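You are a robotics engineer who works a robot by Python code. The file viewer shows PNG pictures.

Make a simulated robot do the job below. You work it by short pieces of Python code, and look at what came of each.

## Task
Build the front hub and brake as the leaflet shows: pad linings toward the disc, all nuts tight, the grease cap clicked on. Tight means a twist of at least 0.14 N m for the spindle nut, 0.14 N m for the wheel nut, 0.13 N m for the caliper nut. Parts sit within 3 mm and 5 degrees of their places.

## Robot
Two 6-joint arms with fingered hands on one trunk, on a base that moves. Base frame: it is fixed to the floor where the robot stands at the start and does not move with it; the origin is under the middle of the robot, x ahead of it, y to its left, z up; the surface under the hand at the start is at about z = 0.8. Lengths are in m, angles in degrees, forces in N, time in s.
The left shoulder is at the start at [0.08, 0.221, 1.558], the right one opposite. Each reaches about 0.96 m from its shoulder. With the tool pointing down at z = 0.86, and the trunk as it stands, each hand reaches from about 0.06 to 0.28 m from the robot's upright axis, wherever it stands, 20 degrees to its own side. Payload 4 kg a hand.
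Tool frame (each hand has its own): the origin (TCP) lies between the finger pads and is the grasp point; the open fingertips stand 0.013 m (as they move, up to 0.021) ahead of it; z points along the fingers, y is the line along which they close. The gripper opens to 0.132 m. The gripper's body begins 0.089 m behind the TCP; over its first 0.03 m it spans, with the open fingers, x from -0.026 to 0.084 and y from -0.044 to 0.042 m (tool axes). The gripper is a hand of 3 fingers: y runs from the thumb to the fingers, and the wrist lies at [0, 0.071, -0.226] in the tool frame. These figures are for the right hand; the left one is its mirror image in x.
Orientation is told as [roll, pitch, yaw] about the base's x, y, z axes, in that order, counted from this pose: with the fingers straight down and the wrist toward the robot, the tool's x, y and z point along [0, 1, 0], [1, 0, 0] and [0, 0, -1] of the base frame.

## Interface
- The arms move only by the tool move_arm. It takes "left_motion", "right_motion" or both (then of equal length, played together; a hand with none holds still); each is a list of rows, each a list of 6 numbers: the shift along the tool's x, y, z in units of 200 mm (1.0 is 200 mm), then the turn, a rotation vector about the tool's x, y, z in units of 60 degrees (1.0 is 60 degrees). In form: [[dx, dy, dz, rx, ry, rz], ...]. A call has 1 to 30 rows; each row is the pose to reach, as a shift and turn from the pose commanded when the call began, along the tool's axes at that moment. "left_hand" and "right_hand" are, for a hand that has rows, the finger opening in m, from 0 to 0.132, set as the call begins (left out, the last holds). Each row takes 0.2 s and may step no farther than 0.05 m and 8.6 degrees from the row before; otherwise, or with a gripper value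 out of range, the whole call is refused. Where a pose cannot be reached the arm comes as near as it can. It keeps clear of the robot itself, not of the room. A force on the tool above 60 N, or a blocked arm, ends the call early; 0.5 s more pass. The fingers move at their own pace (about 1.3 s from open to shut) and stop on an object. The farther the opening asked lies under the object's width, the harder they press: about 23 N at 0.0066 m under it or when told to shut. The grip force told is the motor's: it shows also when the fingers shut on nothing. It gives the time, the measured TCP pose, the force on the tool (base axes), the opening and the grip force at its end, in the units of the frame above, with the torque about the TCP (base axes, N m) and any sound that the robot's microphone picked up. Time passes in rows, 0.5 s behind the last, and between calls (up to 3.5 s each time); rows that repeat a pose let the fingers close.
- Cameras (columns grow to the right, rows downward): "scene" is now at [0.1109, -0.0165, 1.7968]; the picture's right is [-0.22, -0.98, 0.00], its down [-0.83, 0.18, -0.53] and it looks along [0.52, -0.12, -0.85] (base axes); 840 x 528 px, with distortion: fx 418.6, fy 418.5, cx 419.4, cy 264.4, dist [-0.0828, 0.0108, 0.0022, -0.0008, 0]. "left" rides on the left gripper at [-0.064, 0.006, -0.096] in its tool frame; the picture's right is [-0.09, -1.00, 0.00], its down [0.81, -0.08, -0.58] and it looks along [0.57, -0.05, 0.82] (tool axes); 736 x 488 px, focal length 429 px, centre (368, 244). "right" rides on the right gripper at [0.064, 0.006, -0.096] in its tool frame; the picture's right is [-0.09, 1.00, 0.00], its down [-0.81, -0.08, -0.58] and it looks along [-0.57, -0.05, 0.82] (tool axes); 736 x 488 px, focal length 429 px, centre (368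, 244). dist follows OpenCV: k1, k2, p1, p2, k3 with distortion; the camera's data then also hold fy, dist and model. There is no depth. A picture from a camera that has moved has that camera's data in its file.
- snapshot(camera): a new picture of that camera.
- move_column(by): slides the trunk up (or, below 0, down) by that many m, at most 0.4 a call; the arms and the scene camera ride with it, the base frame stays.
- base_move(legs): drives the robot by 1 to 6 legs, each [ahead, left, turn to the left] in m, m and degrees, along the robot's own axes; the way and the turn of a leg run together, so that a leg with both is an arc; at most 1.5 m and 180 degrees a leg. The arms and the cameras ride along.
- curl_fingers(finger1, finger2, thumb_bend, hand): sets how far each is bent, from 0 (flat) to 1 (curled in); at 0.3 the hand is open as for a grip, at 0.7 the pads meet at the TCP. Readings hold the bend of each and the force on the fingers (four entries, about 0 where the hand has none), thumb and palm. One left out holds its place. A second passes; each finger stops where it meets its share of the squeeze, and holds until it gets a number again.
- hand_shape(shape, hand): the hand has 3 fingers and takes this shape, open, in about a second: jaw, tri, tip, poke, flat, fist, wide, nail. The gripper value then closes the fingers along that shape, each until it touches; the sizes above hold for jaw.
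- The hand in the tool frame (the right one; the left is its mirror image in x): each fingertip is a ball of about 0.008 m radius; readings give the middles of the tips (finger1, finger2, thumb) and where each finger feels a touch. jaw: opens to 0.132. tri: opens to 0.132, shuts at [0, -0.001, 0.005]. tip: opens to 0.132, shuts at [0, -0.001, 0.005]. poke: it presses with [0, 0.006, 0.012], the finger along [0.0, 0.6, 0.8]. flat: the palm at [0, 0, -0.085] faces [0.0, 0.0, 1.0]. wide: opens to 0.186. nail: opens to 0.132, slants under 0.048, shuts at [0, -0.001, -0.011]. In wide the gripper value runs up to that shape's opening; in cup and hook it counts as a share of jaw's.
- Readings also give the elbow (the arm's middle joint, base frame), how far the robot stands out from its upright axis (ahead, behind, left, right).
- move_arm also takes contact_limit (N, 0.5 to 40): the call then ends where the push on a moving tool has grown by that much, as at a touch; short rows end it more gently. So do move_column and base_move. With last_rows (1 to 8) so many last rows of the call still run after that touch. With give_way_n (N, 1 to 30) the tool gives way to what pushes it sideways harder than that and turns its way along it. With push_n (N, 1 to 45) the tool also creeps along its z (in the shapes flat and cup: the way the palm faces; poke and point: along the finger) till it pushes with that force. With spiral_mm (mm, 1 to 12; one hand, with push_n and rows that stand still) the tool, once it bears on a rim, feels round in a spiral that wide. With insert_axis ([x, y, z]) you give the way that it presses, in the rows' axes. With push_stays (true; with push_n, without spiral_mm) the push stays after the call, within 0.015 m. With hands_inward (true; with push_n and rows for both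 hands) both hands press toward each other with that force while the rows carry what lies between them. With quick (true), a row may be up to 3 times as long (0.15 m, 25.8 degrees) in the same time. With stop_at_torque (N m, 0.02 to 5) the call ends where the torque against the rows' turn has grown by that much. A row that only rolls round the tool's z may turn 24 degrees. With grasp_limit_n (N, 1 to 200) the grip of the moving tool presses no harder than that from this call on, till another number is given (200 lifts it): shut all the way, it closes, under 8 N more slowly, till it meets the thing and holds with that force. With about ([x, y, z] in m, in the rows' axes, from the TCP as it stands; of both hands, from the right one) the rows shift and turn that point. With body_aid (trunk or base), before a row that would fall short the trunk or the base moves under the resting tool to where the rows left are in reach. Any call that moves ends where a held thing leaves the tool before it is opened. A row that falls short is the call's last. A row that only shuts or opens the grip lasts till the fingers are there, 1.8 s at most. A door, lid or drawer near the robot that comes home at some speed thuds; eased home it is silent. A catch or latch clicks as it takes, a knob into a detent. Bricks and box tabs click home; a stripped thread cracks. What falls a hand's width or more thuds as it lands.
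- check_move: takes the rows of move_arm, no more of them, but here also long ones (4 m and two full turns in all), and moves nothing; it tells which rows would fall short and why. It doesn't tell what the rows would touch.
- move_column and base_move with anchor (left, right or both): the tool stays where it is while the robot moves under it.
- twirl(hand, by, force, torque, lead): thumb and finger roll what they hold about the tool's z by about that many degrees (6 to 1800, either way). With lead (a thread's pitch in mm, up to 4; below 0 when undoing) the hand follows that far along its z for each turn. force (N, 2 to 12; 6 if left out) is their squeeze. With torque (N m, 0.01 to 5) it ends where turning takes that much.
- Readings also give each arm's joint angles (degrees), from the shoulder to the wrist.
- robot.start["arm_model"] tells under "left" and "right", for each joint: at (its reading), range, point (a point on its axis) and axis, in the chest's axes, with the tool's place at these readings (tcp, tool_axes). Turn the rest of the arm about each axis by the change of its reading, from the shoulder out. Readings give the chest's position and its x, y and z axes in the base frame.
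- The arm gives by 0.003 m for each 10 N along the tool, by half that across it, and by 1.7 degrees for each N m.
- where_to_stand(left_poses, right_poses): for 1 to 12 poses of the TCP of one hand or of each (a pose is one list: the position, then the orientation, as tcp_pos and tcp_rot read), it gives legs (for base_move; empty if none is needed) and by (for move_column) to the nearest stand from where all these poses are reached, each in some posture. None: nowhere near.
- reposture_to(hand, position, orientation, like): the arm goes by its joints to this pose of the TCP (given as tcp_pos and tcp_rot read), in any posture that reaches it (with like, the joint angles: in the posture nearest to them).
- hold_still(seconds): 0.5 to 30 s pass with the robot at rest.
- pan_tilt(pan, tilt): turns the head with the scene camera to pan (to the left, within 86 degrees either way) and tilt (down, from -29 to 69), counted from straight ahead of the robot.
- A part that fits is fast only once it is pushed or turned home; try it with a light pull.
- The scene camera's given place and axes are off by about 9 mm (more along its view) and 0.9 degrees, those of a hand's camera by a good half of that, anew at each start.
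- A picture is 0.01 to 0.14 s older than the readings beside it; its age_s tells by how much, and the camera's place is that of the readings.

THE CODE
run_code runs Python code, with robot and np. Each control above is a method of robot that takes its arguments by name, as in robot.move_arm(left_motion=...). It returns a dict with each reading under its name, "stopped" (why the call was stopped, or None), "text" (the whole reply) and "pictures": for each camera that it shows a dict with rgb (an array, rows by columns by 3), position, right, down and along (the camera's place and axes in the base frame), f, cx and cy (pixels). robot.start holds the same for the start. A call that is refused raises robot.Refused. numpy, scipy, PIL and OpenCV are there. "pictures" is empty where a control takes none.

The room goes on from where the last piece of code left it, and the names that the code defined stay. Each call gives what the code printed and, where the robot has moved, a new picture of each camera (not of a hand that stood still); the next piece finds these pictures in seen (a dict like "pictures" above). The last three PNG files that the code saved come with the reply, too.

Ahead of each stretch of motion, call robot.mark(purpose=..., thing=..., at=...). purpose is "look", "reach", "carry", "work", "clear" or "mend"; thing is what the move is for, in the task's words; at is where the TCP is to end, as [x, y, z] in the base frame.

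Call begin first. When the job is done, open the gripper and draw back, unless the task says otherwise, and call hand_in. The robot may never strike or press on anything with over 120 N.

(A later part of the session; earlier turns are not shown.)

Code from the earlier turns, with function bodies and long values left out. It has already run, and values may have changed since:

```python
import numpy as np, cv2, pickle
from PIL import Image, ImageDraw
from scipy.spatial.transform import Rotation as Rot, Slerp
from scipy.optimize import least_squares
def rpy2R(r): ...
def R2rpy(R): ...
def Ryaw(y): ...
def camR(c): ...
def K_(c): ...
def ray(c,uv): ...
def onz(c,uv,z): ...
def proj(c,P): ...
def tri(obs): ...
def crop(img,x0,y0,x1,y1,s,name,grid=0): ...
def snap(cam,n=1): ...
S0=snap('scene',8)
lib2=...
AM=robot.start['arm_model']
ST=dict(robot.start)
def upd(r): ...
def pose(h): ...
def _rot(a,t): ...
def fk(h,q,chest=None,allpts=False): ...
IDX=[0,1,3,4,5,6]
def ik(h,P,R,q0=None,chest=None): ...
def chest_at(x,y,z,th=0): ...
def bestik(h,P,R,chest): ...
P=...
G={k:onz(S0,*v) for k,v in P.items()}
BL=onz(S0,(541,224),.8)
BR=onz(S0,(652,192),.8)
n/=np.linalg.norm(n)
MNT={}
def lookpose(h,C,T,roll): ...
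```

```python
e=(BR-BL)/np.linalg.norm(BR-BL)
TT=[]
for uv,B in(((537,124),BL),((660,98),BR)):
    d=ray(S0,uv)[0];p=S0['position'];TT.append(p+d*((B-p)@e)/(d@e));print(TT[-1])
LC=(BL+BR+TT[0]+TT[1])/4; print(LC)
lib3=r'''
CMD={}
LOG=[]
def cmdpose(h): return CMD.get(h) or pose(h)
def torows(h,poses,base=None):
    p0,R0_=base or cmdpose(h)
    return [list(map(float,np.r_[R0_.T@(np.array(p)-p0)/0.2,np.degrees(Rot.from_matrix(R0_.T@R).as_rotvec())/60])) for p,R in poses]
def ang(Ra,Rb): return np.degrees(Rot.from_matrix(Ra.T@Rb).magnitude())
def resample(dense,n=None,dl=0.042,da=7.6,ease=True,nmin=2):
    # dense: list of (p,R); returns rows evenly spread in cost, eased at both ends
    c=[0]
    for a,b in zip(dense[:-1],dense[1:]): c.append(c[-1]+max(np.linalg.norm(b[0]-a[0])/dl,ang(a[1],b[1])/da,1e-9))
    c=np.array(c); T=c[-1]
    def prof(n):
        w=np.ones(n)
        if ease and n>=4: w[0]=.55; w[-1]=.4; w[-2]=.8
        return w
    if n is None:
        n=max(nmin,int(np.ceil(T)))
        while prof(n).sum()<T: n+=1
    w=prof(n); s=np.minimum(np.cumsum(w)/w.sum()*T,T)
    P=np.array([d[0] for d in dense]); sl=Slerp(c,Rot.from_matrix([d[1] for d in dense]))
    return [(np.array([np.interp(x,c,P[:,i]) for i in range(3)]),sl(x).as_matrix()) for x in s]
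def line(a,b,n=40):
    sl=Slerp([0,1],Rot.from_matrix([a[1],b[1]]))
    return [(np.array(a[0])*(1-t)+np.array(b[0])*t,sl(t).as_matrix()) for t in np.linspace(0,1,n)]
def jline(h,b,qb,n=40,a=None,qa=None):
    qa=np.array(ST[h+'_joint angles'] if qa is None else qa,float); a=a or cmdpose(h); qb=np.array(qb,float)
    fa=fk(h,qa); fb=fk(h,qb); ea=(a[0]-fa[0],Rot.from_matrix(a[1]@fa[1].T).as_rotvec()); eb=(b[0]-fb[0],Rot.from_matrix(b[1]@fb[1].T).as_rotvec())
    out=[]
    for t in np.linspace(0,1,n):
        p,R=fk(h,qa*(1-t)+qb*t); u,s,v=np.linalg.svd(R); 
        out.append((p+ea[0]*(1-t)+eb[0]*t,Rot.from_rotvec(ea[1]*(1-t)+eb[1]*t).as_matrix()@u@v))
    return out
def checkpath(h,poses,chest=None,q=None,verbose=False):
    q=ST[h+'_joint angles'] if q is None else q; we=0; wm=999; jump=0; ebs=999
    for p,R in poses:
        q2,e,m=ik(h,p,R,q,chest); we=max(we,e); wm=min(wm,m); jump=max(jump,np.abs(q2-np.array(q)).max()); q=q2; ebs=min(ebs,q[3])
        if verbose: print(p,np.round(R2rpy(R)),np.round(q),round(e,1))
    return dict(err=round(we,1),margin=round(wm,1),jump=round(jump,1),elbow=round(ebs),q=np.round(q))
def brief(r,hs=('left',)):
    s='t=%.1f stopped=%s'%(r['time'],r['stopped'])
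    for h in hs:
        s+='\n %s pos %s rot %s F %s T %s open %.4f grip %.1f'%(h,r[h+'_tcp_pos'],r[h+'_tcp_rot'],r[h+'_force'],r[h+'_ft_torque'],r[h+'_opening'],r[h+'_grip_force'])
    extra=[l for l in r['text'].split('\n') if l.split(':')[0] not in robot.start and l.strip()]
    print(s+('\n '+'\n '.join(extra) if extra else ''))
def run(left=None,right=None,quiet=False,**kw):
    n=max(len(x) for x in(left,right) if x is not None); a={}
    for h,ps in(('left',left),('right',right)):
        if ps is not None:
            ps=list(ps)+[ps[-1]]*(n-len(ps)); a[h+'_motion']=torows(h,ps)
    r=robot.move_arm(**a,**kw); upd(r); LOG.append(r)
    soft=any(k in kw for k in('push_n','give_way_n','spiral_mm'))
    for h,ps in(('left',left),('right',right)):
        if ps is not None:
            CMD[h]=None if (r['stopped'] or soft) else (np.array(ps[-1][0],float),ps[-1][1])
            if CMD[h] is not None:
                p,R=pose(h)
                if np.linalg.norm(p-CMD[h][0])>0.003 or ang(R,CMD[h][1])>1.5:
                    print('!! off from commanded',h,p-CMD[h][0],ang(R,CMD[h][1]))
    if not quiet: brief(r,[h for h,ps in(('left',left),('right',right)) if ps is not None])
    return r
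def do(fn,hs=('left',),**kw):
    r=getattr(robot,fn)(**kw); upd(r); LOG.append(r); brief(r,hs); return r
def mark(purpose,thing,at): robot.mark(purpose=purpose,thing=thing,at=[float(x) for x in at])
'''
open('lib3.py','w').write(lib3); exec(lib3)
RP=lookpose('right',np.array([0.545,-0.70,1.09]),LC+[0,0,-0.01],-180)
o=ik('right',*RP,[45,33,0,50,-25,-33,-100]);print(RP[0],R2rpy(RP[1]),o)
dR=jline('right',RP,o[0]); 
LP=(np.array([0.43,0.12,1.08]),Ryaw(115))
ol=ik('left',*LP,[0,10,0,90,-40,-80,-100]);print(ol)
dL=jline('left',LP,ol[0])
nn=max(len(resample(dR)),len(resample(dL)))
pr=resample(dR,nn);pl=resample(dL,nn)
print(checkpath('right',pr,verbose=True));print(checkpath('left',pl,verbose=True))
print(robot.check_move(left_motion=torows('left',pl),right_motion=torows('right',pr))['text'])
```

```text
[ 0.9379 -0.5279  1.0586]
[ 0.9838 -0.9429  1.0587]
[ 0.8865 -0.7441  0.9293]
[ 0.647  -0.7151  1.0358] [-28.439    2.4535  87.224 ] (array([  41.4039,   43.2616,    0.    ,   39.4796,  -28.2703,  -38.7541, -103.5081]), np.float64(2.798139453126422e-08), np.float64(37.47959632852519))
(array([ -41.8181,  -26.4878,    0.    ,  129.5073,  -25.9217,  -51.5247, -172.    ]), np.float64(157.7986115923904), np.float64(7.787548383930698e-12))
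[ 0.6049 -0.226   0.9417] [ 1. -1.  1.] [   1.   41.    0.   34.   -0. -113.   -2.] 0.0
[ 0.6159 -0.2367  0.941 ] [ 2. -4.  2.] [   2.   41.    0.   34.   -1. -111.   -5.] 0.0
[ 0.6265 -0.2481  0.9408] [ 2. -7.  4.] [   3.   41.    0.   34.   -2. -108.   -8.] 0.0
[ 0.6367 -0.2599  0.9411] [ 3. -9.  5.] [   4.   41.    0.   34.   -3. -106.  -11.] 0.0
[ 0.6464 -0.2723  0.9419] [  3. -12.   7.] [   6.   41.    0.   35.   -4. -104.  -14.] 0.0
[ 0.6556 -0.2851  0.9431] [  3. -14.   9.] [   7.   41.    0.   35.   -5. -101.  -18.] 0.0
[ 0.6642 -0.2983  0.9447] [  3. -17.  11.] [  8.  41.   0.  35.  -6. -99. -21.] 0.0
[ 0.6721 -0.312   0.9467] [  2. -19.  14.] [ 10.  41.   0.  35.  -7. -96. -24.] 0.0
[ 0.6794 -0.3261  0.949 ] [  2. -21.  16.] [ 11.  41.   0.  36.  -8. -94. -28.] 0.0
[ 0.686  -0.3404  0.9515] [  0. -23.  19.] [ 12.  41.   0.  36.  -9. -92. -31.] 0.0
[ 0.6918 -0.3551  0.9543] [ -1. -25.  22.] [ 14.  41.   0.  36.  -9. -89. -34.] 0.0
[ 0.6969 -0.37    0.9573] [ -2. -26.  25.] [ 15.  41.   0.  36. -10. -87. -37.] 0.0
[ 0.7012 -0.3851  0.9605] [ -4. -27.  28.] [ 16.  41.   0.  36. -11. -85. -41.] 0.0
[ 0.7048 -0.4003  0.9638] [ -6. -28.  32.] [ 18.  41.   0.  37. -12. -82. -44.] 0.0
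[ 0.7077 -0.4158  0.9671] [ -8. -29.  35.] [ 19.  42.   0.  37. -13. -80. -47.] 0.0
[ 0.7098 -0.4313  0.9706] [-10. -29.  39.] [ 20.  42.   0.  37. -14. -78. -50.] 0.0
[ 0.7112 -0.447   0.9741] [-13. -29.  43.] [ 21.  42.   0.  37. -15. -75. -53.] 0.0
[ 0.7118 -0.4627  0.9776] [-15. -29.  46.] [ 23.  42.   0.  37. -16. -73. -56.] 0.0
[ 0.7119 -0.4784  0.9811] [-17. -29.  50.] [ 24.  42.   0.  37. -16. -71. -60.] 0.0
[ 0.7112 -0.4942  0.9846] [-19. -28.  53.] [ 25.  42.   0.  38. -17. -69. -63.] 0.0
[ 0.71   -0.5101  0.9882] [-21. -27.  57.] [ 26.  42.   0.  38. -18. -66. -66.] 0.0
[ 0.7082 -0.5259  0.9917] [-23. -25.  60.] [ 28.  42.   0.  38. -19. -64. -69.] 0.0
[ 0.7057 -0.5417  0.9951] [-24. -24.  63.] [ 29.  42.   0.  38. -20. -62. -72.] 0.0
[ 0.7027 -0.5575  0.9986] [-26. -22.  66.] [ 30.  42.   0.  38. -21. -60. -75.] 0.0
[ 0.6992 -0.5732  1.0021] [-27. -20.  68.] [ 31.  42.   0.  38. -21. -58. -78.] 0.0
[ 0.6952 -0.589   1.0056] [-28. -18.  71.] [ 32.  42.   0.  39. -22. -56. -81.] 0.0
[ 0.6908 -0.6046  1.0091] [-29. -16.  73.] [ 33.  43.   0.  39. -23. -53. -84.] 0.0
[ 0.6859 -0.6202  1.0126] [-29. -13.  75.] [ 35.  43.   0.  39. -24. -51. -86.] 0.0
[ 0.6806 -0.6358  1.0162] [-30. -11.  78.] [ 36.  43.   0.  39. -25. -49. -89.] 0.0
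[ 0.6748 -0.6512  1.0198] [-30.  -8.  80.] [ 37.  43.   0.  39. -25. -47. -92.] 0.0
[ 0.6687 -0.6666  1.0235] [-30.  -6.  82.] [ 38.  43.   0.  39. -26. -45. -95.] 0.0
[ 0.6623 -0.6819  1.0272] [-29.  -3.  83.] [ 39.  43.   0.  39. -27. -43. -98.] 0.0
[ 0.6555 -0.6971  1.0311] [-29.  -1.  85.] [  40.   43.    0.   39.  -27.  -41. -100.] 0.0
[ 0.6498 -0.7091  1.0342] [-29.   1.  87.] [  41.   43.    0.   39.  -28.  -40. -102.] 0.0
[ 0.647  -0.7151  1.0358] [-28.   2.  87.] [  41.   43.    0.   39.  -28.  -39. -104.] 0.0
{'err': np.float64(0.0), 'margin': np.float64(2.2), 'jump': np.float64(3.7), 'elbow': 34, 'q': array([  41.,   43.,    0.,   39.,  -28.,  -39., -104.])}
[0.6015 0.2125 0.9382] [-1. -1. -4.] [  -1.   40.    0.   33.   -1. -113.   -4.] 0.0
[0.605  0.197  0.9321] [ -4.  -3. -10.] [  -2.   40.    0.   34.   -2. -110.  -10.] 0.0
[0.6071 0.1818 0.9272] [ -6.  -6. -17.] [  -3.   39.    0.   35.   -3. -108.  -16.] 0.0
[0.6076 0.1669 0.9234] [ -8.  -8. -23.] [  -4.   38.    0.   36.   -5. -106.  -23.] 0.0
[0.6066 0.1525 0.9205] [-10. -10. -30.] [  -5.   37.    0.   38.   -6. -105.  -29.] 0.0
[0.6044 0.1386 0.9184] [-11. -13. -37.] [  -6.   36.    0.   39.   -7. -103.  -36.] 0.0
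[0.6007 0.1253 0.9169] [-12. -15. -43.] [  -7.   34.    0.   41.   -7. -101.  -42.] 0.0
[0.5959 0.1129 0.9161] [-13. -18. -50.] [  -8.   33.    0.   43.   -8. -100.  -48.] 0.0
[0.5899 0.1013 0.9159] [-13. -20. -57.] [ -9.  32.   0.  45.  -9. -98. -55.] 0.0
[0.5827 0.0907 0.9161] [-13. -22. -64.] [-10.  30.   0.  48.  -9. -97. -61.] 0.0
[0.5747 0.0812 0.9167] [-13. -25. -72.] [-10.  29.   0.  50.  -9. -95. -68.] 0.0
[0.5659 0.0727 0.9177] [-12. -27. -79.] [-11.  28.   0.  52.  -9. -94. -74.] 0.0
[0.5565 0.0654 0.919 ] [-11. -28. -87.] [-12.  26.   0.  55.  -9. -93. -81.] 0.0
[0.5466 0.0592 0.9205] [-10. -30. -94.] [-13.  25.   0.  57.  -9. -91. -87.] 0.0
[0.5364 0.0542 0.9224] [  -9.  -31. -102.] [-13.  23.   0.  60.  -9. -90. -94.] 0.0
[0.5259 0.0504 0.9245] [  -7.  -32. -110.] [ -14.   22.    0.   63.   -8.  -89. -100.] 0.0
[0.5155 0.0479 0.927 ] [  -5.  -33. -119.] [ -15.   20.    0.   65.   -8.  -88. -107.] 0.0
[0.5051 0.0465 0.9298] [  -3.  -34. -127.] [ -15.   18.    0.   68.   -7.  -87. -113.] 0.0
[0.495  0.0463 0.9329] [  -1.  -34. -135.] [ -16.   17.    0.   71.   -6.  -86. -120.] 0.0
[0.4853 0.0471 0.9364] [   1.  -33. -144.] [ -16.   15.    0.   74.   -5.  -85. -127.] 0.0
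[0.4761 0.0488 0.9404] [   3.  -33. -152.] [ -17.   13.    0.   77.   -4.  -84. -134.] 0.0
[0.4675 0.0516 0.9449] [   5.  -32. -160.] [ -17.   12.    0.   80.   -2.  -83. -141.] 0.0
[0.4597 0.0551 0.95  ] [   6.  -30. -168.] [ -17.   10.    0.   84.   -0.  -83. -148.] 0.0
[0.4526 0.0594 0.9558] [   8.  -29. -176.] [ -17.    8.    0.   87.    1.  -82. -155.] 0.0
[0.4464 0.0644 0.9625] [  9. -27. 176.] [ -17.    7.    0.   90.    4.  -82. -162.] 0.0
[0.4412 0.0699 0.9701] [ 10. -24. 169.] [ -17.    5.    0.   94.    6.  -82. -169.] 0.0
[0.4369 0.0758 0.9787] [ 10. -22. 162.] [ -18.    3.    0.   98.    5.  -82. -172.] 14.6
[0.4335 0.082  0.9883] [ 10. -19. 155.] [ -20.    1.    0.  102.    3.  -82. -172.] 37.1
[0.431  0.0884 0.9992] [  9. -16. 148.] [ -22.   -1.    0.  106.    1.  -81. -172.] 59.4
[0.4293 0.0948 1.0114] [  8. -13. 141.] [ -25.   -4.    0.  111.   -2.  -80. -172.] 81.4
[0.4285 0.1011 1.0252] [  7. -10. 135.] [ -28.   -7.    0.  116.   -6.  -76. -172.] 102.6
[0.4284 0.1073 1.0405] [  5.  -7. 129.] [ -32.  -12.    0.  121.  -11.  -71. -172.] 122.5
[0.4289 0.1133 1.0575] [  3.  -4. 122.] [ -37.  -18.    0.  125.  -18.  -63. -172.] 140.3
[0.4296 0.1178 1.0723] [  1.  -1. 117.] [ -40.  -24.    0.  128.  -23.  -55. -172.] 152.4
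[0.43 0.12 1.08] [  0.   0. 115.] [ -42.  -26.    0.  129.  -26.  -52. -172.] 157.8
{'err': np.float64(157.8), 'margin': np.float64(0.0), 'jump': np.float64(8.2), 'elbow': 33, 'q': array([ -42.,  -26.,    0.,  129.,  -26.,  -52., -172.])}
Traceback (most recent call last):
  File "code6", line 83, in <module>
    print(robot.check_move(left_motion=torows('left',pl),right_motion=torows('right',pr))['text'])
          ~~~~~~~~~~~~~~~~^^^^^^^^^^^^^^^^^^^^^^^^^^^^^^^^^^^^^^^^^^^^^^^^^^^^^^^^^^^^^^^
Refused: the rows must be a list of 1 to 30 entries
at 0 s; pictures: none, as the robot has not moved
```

```python
LP=(np.array([0.53,0.05,1.08]),Ryaw(100))
ol=ik('left',*LP,[0,20,0,70,40,-80,100]);print(ol)
def bump(d,v): 
    n=len(d); return [(p+np.array(v)*np.sin(np.pi*i/(n-1)),R) for i,(p,R) in enumerate(d)]
dL=bump(jline('left',LP,ol[0]),[0,0,0.01])
dR=bump(jline('right',RP,o[0]),[-0.04,0,0.05])
nn=max(len(resample(dR)),len(resample(dL)));print(nn)
pr=resample(dR,nn);pl=resample(dL,nn)
print(checkpath('right',pr,verbose=True));print(checkpath('left',pl,verbose=True))
print(robot.check_move(left_motion=torows('left',pl),right_motion=torows('right',pr))['text'])
```

```text
(array([-12.933 ,  13.053 ,   0.    , 100.7653,  36.4353, -94.6093, 122.2968]), np.float64(1.7592552978768534e-08), np.float64(20.390740945785836))
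16
[ 0.6078 -0.2336  0.9473] [ 1. -3.  2.] [   2.   38.    0.   39.   -1. -114.   -4.] 0.0
[ 0.623  -0.2599  0.9582] [ 3. -9.  5.] [   5.   35.    0.   48.   -3. -113.  -12.] 0.0
[ 0.6363 -0.2888  0.9707] [  3. -15.  10.] [   8.   33.    0.   54.   -6. -111.  -20.] 0.0
[ 0.6476 -0.32    0.9839] [  2. -20.  15.] [  11.   31.    0.   58.   -8. -108.  -28.] 0.0
[ 0.6567 -0.353   0.9968] [ -1. -24.  22.] [  14.   31.    0.   62.  -10. -104.  -37.] 0.0
[ 0.6638 -0.3873  1.0085] [ -4. -28.  29.] [  18.   30.    0.   64.  -12. -100.  -45.] 0.0
[ 0.6689 -0.4226  1.0184] [ -9. -29.  37.] [ 21.  31.   0.  64. -13. -95. -54.] 0.0
[ 0.6721 -0.4584  1.0262] [-14. -29.  45.] [ 24.  31.   0.  64. -15. -89. -61.] 0.0
[ 0.6736 -0.4945  1.0318] [-19. -28.  53.] [ 27.  32.   0.  63. -16. -83. -69.] 0.0
[ 0.6734 -0.5307  1.0352] [-23. -25.  61.] [ 29.  33.   0.  61. -17. -76. -76.] 0.0
[ 0.6717 -0.5668  1.037 ] [-26. -21.  67.] [ 32.  35.   0.  58. -18. -70. -83.] 0.0
[ 0.6684 -0.6027  1.0374] [-29. -16.  73.] [ 34.  36.   0.  55. -20. -62. -89.] 0.0
[ 0.6635 -0.6384  1.0369] [-30. -11.  78.] [ 37.  38.   0.  51. -22. -55. -94.] 0.0
[ 0.657  -0.6736  1.0363] [-30.  -5.  82.] [ 39.  40.   0.  46. -24. -48. -99.] 0.0
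[ 0.6506 -0.7014  1.0359] [-29.   0.  86.] [  41.   42.    0.   42.  -27.  -42. -102.] 0.0
[ 0.647  -0.7151  1.0358] [-28.   2.  87.] [  41.   43.    0.   39.  -28.  -39. -104.] 0.0
{'err': np.float64(0.0), 'margin': np.float64(0.7), 'jump': np.float64(8.5), 'elbow': 39, 'q': array([  41.,   43.,    0.,   39.,  -28.,  -39., -104.])}
[0.6053 0.2183 0.9442] [ 1. -2.  3.] [  -0.   39.    0.   36.    1. -114.    4.] 0.0
[0.6152 0.2131 0.9496] [ 3. -6.  9.] [  -1.   37.    0.   42.    4. -113.   12.] 0.0
[0.623  0.2074 0.9565] [ 4. -9. 15.] [  -2.   35.    0.   47.    6. -112.   20.] 0.0
[0.6284 0.2009 0.9645] [  5. -13.  22.] [  -3.   33.    0.   52.    8. -112.   28.] 0.0
[0.6313 0.1935 0.9733] [  4. -15.  29.] [  -4.   32.    0.   56.   11. -110.   36.] 0.0
[0.6317 0.1853 0.9825] [  3. -17.  36.] [  -5.   30.    0.   61.   13. -109.   45.] 0.0
[0.6297 0.1759 0.9921] [  2. -19.  44.] [  -6.   28.    0.   65.   16. -108.   53.] 0.0
[0.6251 0.1652 1.0017] [ -0. -19.  51.] [  -6.   26.    0.   70.   18. -107.   61.] 0.0
[0.6183 0.1533 1.0114] [ -2. -19.  59.] [  -7.   25.    0.   74.   21. -105.   70.] 0.0
[0.6091 0.14   1.0211] [ -4. -17.  67.] [  -8.   23.    0.   79.   23. -104.   78.] 0.0
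[0.5978 0.1253 1.031 ] [ -5. -15.  74.] [  -9.   21.    0.   83.   26. -102.   87.] 0.0
[0.5846 0.1092 1.0413] [ -5. -12.  81.] [ -10.   19.    0.   87.   28. -100.   95.] 0.0
[0.5695 0.0918 1.0521] [-4. -9. 87.] [-11.  17.   0.  91.  31. -98. 104.] 0.0
[0.5525 0.0733 1.064 ] [-3. -5. 93.] [-12.  15.   0.  96.  33. -97. 112.] 0.0
[0.5378 0.0579 1.0744] [-1. -2. 98.] [-13.  14.   0.  99.  35. -95. 119.] 0.0
[0.53 0.05 1.08] [  0.   0. 100.] [-13.  13.   0. 101.  36. -95. 122.] 0.0
{'err': np.float64(0.0), 'margin': np.float64(1.2), 'jump': np.float64(8.5), 'elbow': 36, 'q': array([-13.,  13.,   0., 101.,  36., -95., 122.])}
every row is in reach
left fingertips at the last pose, as now bent (base frame): [[0.528, 0.125, 1.076], [0.504, 0.121, 1.076], [0.542, -0.024, 1.077]]
right fingertips at the last pose, as now bent (base frame): [[0.643, -0.642, 1.024], [0.664, -0.642, 1.036], [0.646, -0.791, 1.037]]
at 0 s; pictures: scene
```

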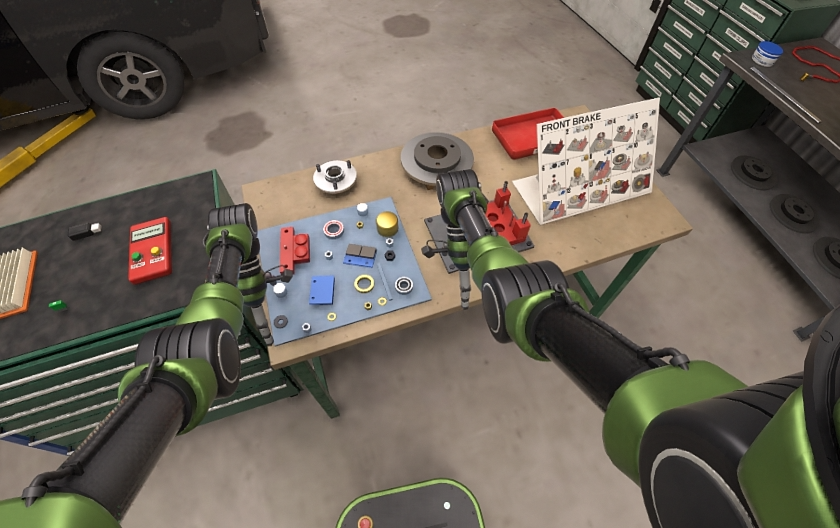

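```python
mark('look','leaflet',RP[0])
r=run(left=pl,right=pr)
print(r['text'])
R1=snap('right',6); L1=snap('left',3); S1=snap('scene',6)
im=np.ascontiguousarray(R1['rgb'][::-1,::-1])
crop(im,0,0,736,488,2,'a.png')
```

```text
t=4.7 stopped=None
 left pos [0.5305, 0.0506, 1.0813] rot [-0.1, 0.0, 100.3] F [-0.1, 0.5, 0.4] T [0.02, -0.01, 0.0] open 0.1319 grip 0.2
 right pos [0.6485, -0.7151, 1.0354] rot [-28.3, 2.4, 87.4] F [1.1, 0.1, 0.0] T [0.0, 0.0, -0.02] open 0.1320 grip 0.1
 left joints allow a turn about the tool's z of: [30.0, -50.0]
 right joints allow a turn about the tool's z of: [30.0, -30.0]
time: 4.7
left_tcp_pos: [0.5305, 0.0506, 1.0813]
left_tcp_rot: [-0.1, 0.0, 100.3]
left_force: [-0.1, 0.5, 0.4]
left_ft_torque: [0.02, -0.01, 0.0]
left_opening: 0.1319
left_grip_force: 0.2
left_shape: jaw
left_bend: [0.3, 0.3, 0.3]
left_finger forces: [0.0, 0.0, 0.0, 0.1, 0.1, 0.0]
left_fingertips: [[-0.0122, 0.0734, 0.005], [0.0123, 0.0742, 0.0044], [0.0006, -0.0747, 0.0043]]
left_joint angles: [-12.9, 12.5, 0.0, 102.0, 36.3, -94.9, 122.7]
left_elbow: [0.1939, 0.1928, 1.1996]
right_tcp_pos: [0.6485, -0.7151, 1.0354]
right_tcp_rot: [-28.3, 2.4, 87.4]
right_force: [1.1, 0.1, 0.0]
right_ft_torque: [0.0, 0.0, -0.02]
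right_opening: 0.132
right_grip_force: 0.1
right_shape: jaw
right_bend: [0.3, 0.3, 0.3]
right_finger forces: [0.1, 0.0, 0.0, 0.0, 0.0, 0.0]
right_fingertips: [[0.0117, 0.0734, 0.0045], [-0.0114, 0.0741, 0.005], [-0.0003, -0.075, 0.004]]
right_joint angles: [41.6, 42.0, 0.0, 42.5, -26.9, -40.2, -105.3]
right_elbow: [0.2877, -0.406, 1.3047]
left joints allow a turn about the tool's z of: [30.0, -50.0]
right joints allow a turn about the tool's z of: [30.0, -30.0]
trunk travel left (down, up): [-0.811, 0.029]
robot x, y, heading: [-0.0013, 0.0011, 0.1]
stands out: [0.674, 0.29, 0.305, 0.802]
chest position: [0.0039, -0.0026, 1.5569]
chest axes: [[1.0, 0.0, -0.0027], [0.0, 1.0, 0.0014], [0.0027, -0.0014, 1.0]]
head pan, tilt: [-12.5, 57.5]
at 5 s; pictures: scene, right, left, a.png
```

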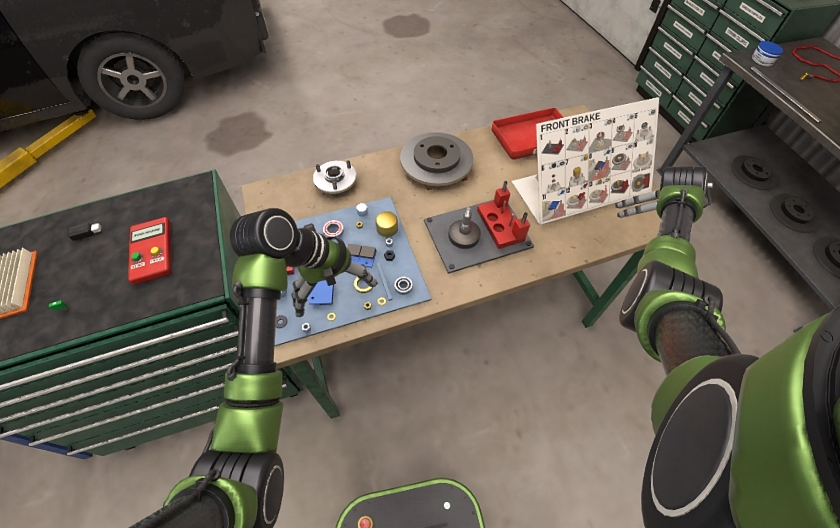

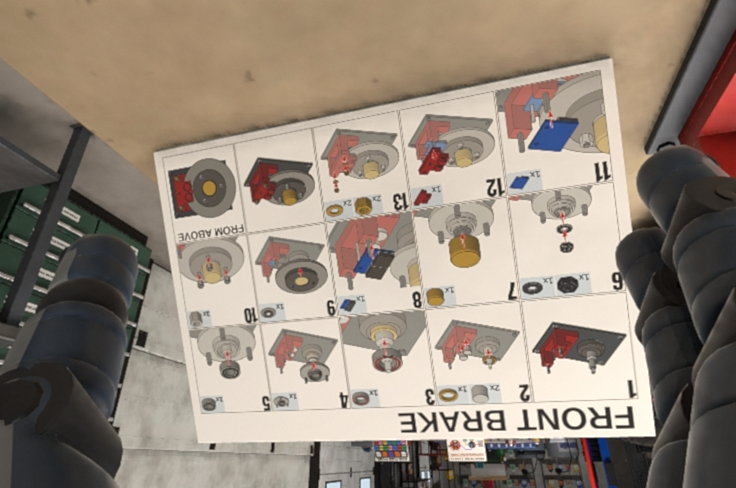

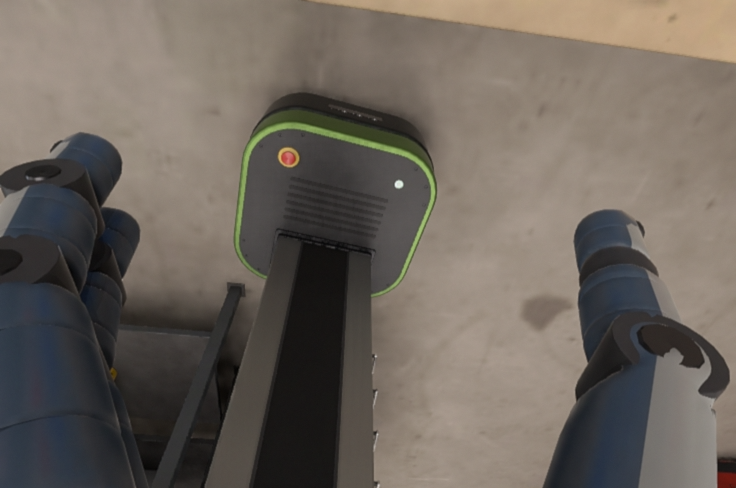

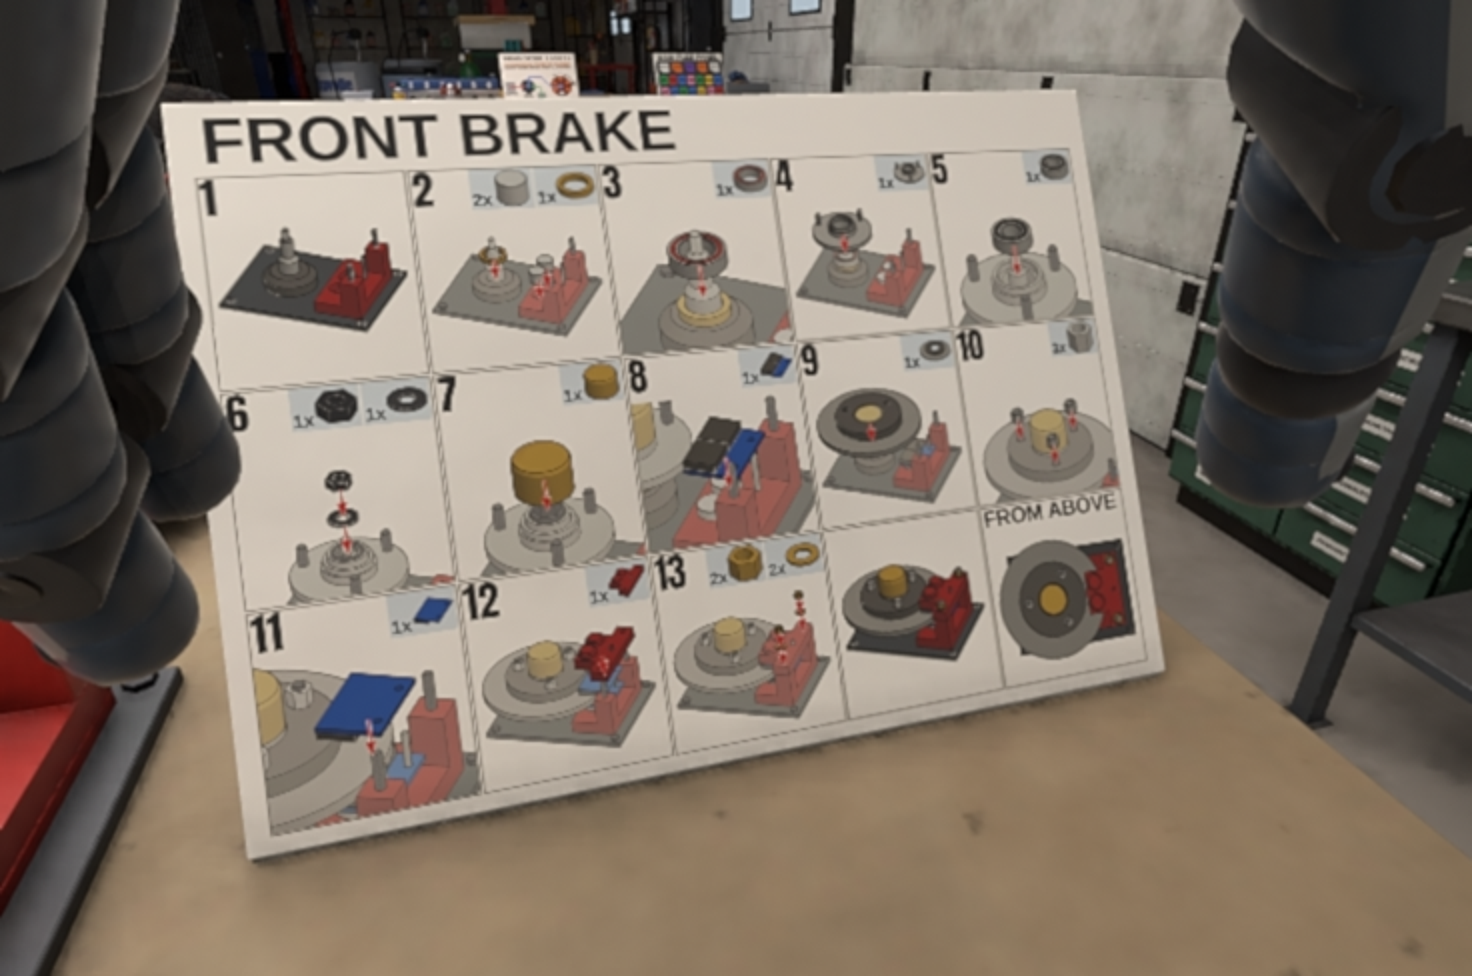

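```python
R1=snap('right',12)
im=np.ascontiguousarray(R1['rgb'][::-1,::-1])
src=np.float32([[163,103],[1075,90],[1165,672],[248,858]])/2-.25
H=cv2.getPerspectiveTransform(src,np.float32([[0,0],[2520,0],[2520,1780],[0,1780]]))
W=cv2.warpPerspective(im,H,(2520,1780),flags=cv2.INTER_LANCZOS4).astype(np.float32)
W=np.clip((W+1.0*(W-cv2.GaussianBlur(W,(0,0),6)))*1.2,0,255).astype(np.uint8)
Image.fromarray(W[200:1750,40:1520]).save('a.png'); Image.fromarray(W[200:1750,1000:2500]).save('b.png')
crop(S1['rgb'],390,120,550,290,7,'c.png',10)
```

```text
at 5 s; pictures: a.png, b.png, c.png
```

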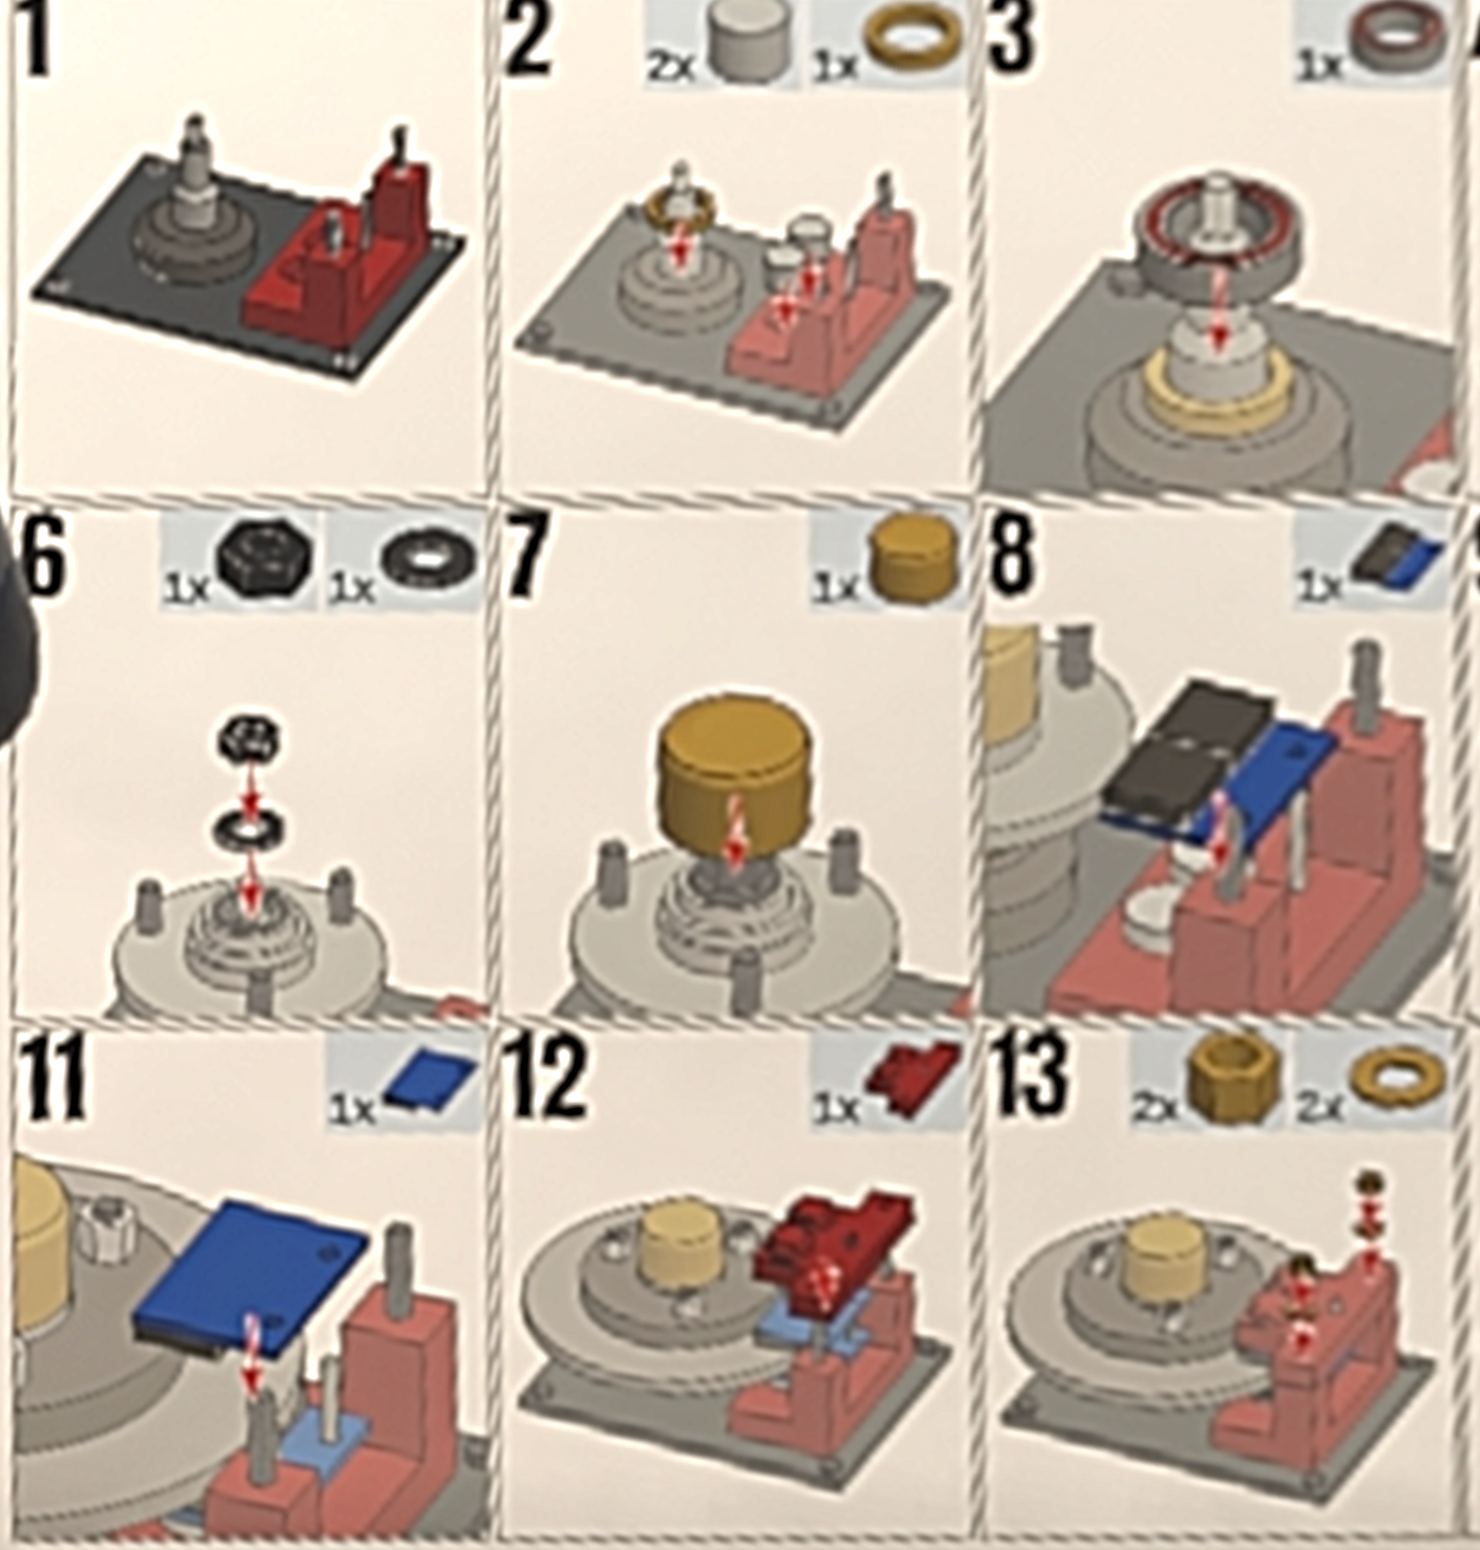

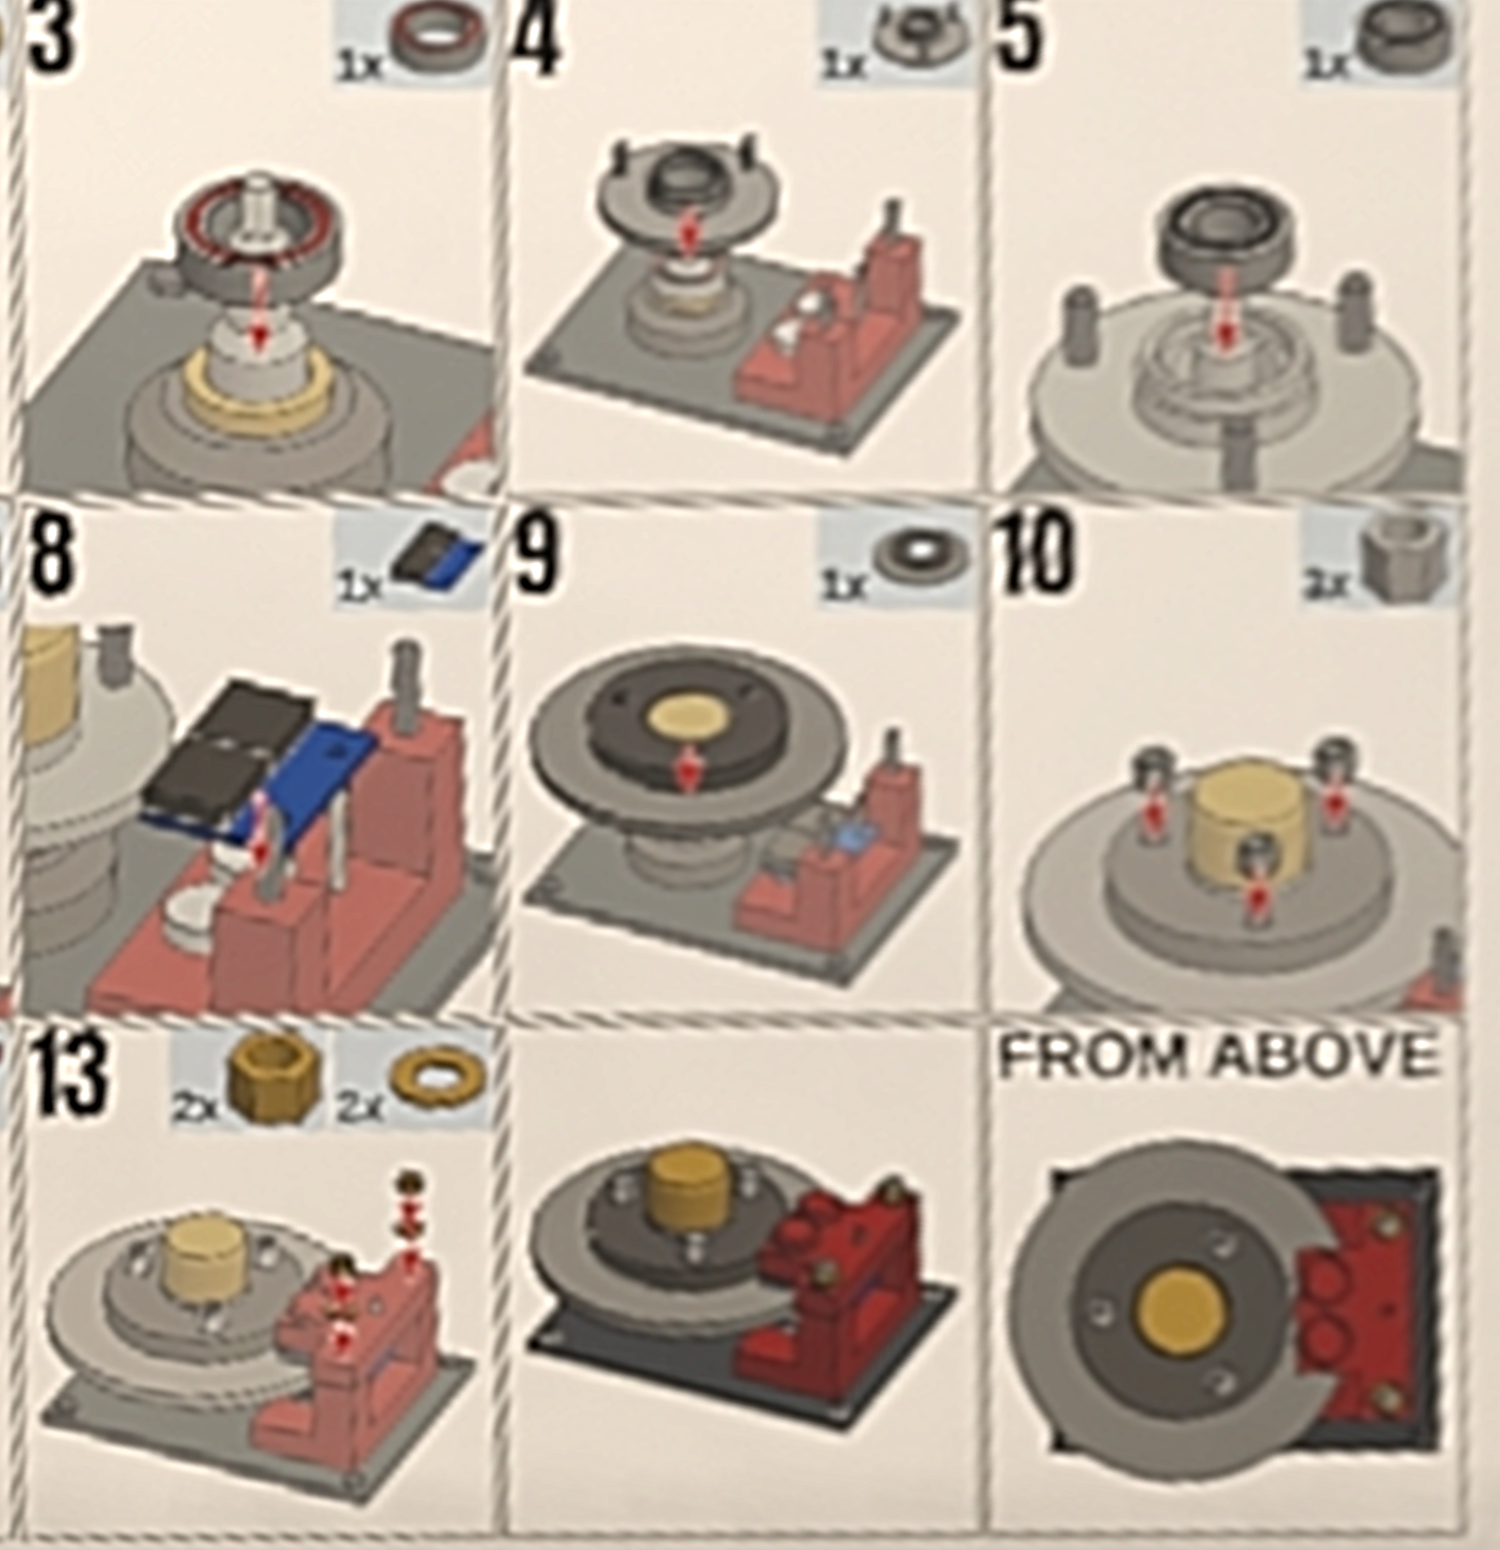

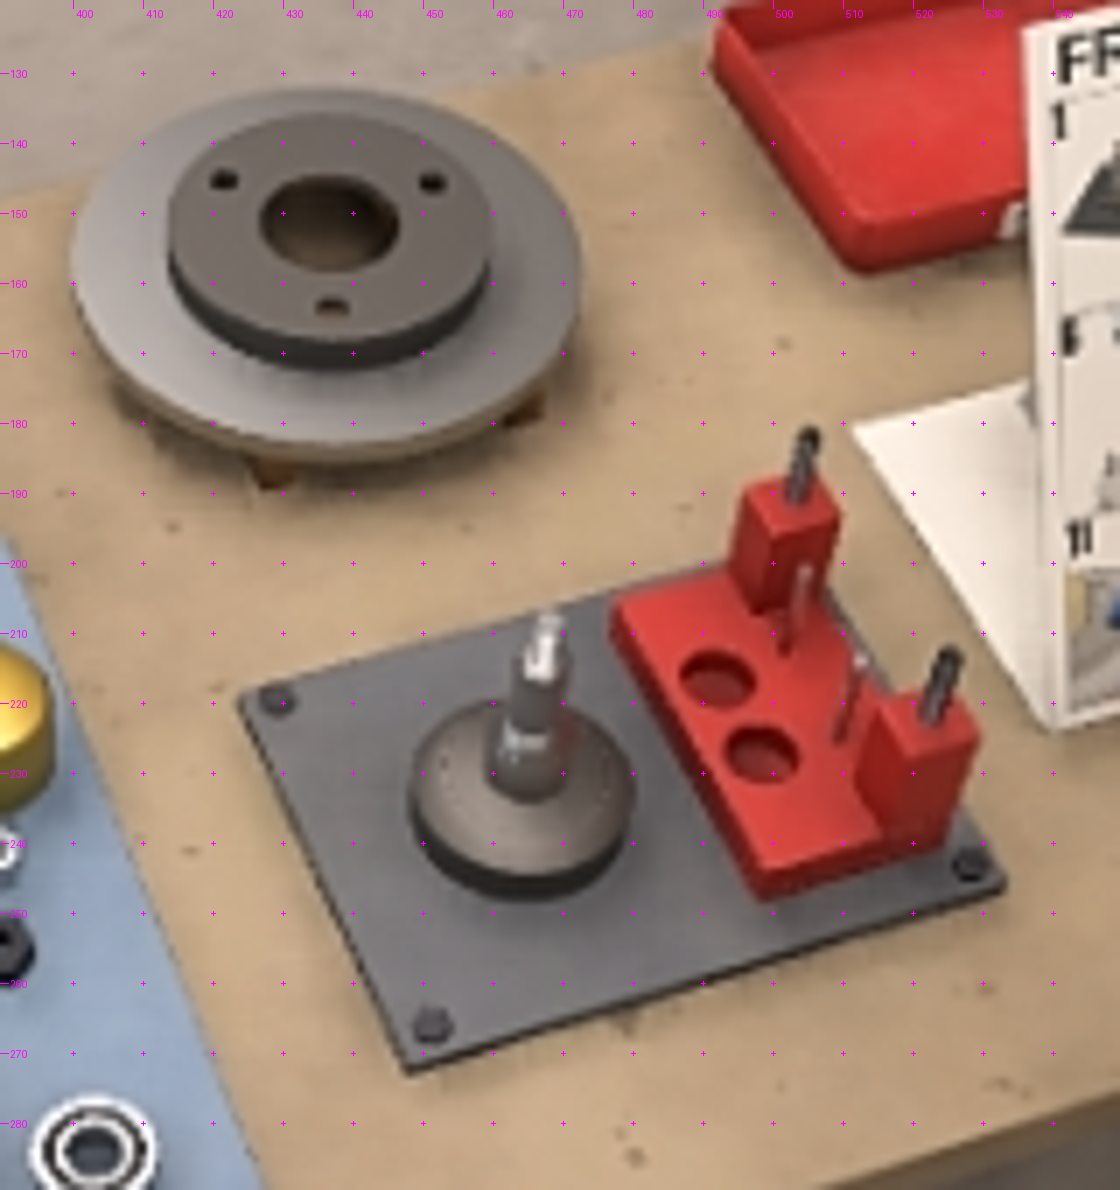

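```python
import time
G['spindle']=onz(S1,(467.7,208.5),0.915); G['pockA']=onz(S1,(492,216.5),0.83); G['pockB']=onz(S1,(498.3,227.2),0.83)
print(G['spindle'],onz(S1,(464.3,231),0.84),G['pockA'],G['pockB'])
print('hub studs',[np.degrees(np.arctan2(*(onz(S1,u,0.85)-onz(S1,(334.7,173.5),0.85))[1::-1])) for u in((318.8,170.3),(349,166.5),(335.4,188))])
print('disc holes',[np.degrees(np.arctan2(*(onz(S1,u,0.86)-onz(S1,(436.6,151.3),0.86))[1::-1])) for u in((421.6,145.2),(451.4,145.7),(437,163.2))])
BX,BY,CZ=0.39,-0.36,1.45
ch=chest_at(BX,BY,CZ); Sx=np.array([BX+.074,BY+.221])
for k,v in G.items():
    d=v[:2]-Sx; az=np.degrees(np.arctan2(d[1],d[0])); s=''
    for dz in(0,0.12):
        ok=[]
        for y in range(40,181,10):
            q,e,m=ik('left',v+[0,0,dz],Ryaw(az+y),[az,10,0,80,35,-70,y-10],ch)
            if e<1 and m>3 and q[3]>10: ok.append(y)
        s+='  dz%.2f yaw %s'%(dz,('%d..%d'%(az+ok[0],az+ok[-1]) if ok else '-'))
    print('%-8s r %.2f az %4d'%(k,np.linalg.norm(d),az),s)
off=np.array([-BX,-BY,1.557-CZ])
for C in ([0.55,-0.48,1.0],[0.56,-0.54,1.0]):
  for roll in (-170,-150,-130,-110,-90):
    P_,R_=lookpose('right',np.array(C),[0.81,-0.37,0.87],roll)
    o=ik('right',P_+off,R_,[0,-35,0,130,0,-80,-80])
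    t=robot.check_move(right_motion=torows('right',[(P_+off,R_)]))['text']
    print(C,roll,P_,np.round(R2rpy(R_)),np.round(o[0]),round(o[1],1),round(o[2]),t[:150].split('\n')[0])
```

```text
[ 0.8025 -0.3077  0.915 ] [ 0.7833 -0.2994  0.84  ] [ 0.8244 -0.3975  0.83  ] [ 0.7824 -0.4031  0.83  ]
hub studs [np.float64(61.777227899499415), np.float64(-66.76012220169011), np.float64(175.966046361756)]
disc holes [np.float64(46.610150356536465), np.float64(-73.89600499078172), np.float64(167.43039959067147)]
pistonA  r 0.45 az   55   dz0.00 yaw 115..225  dz0.12 yaw 145..225
pistonB  r 0.50 az   13   dz0.00 yaw 53..183  dz0.12 yaw 103..183
seal     r 0.27 az   32   dz0.00 yaw 102..202  dz0.12 yaw 132..202
brgR     r 0.48 az   25   dz0.00 yaw 65..195  dz0.12 yaw 115..195
brgK     r 0.21 az   11   dz0.00 yaw 81..181  dz0.12 yaw 111..181
washer   r 0.41 az   66   dz0.00 yaw 126..236  dz0.12 yaw 156..236
nutK     r 0.31 az   11   dz0.00 yaw 81..181  dz0.12 yaw 111..181
cap      r 0.41 az    6   dz0.00 yaw 76..176  dz0.12 yaw 106..176
padIn    r 0.35 az   23   dz0.00 yaw 93..193  dz0.12 yaw 123..193
padOut   r 0.35 az   47   dz0.00 yaw 117..217  dz0.12 yaw 147..217
cal      r 0.50 az   41   dz0.00 yaw 91..211  dz0.12 yaw 131..211
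n1       r 0.34 az   66   dz0.00 yaw 136..236  dz0.12 yaw 166..236
n2       r 0.42 az   33   dz0.00 yaw 93..203  dz0.12 yaw 123..203
n3       r 0.36 az    8   dz0.00 yaw 78..178  dz0.12 yaw 108..178
b1       r 0.45 az   16   dz0.00 yaw 76..186  dz0.12 yaw 106..186
b2       r 0.22 az   42   dz0.00 yaw 112..212  dz0.12 yaw 142..212
w1       r 0.29 az   57   dz0.00 yaw 127..227  dz0.12 yaw 157..227
w2       r 0.20 az   32   dz0.00 yaw 102..202  dz0.12 yaw 132..202
hub      r 0.64 az   16   dz0.00 yaw 136..186  dz0.12 yaw 86..186
disc     r 0.65 az  -13   dz0.00 yaw 106..156  dz0.12 yaw 56..156
stud1    r 0.52 az  -36   dz0.00 yaw 33..133  dz0.12 yaw 63..123
stud2    r 0.44 az  -47   dz0.00 yaw 32..122  dz0.12 yaw 62..112
spindle  r 0.38 az  -26   dz0.00 yaw 63..143  dz0.12 yaw 93..133
pockA    r 0.44 az  -35   dz0.00 yaw 24..134  dz0.12 yaw 54..134
pockB    r 0.41 az  -39   dz0.00 yaw 30..130  dz0.12 yaw 60..130
[0.55, -0.48, 1.0] -170 [ 0.6467 -0.4406  0.9485] [-30.  -6. 113.] [ -69.  -36.    0.  137.  -44. -105.  -42.] 0.0 10 right hand would fall short: row 1 (row 1: the arm would meet the robot's body; short by 0.282 m and 10.0 degrees; another posture of the arm reaches 
[0.55, -0.48, 1.0] -150 [ 0.6462 -0.4396  0.9483] [-29. -25. 104.] [-53. -41.   0. 140. -28. -92. -39.] 0.0 7 right hand would fall short: row 1 (row 1: the arm would meet the robot's body; short by 0.248 m and 11.0 degrees; another posture of the arm reaches 
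[0.55, -0.48, 1.0] -130 [ 0.6458 -0.4385  0.9484] [-24. -42.  93.] [-30. -45.   0. 140.  -9. -79. -46.] 0.0 7 right hand would fall short: row 1 (row 1: the arm would meet the robot's body; short by 0.225 m and 14.0 degrees; another posture of the arm reaches 
[0.55, -0.48, 1.0] -110 [ 0.6455 -0.4375  0.9488] [-10. -58.  74.] [ -6. -46.   0. 136.  13. -77. -61.] 0.0 11 right hand would fall short: row 1 (row 1: the arm would meet the robot's body; short by 0.19 m and 15.0 degrees; another posture of the arm reaches t
[0.55, -0.48, 1.0] -90 [ 0.6455 -0.4366  0.9496] [ 25. -68.  34.] [ 14. -45.   0. 130.  31. -84. -72.] 0.0 17 right hand would fall short: row 1 (row 1: the arm would meet the robot's body; short by 0.164 m and 18.0 degrees; no clear posture reaches the last p
[0.56, -0.54, 1.0] -170 [ 0.6482 -0.4817  0.9512] [-32.  -6. 125.] [-54. -48.   0. 141. -42. -81. -55.] 0.0 6 right hand would fall short: row 1 (row 1: the arm would meet the robot's body; short by 0.256 m and 14.0 degrees; another posture of the arm reaches 
[0.56, -0.54, 1.0] -150 [ 0.6475 -0.4809  0.9509] [-31. -25. 116.] [-23. -48.   0. 142. -18. -70. -74.] 0.0 5 right hand would fall short: row 1 (row 1: the arm would meet the robot's body; short by 0.217 m and 12.0 degrees; another posture of the arm reaches 
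[0.56, -0.54, 1.0] -130 [ 0.6469 -0.4799  0.951 ] [-26. -43. 106.] [  3. -45.   0. 140.   6. -77. -92.] 0.0 7 right hand would fall short: row 1 (row 1: the arm would meet the robot's body; short by 0.17 m and 12.0 degrees; another posture of the arm reaches t
[0.56, -0.54, 1.0] -110 [ 0.6464 -0.4789  0.9515] [-12. -59.  87.] [ 21. -40.   0. 134.  20. -90. -97.] 0.0 13 right hand would fall short: row 1 (row 1: the arm would meet the robot's body; short by 0.127 m and 11.0 degrees; no clear posture reaches the last p
[0.56, -0.54, 1.0] -90 [ 0.6462 -0.478   0.9523] [ 24. -69.  46.] [  32.  -36.    0.  127.   30. -103.  -95.] 0.0 12 right hand would fall short: row 1 (row 1: the arm would meet the robot's body; short by 0.091 m and 10.0 degrees; the last pose is in reach with the
at 5 s; pictures: scene
```

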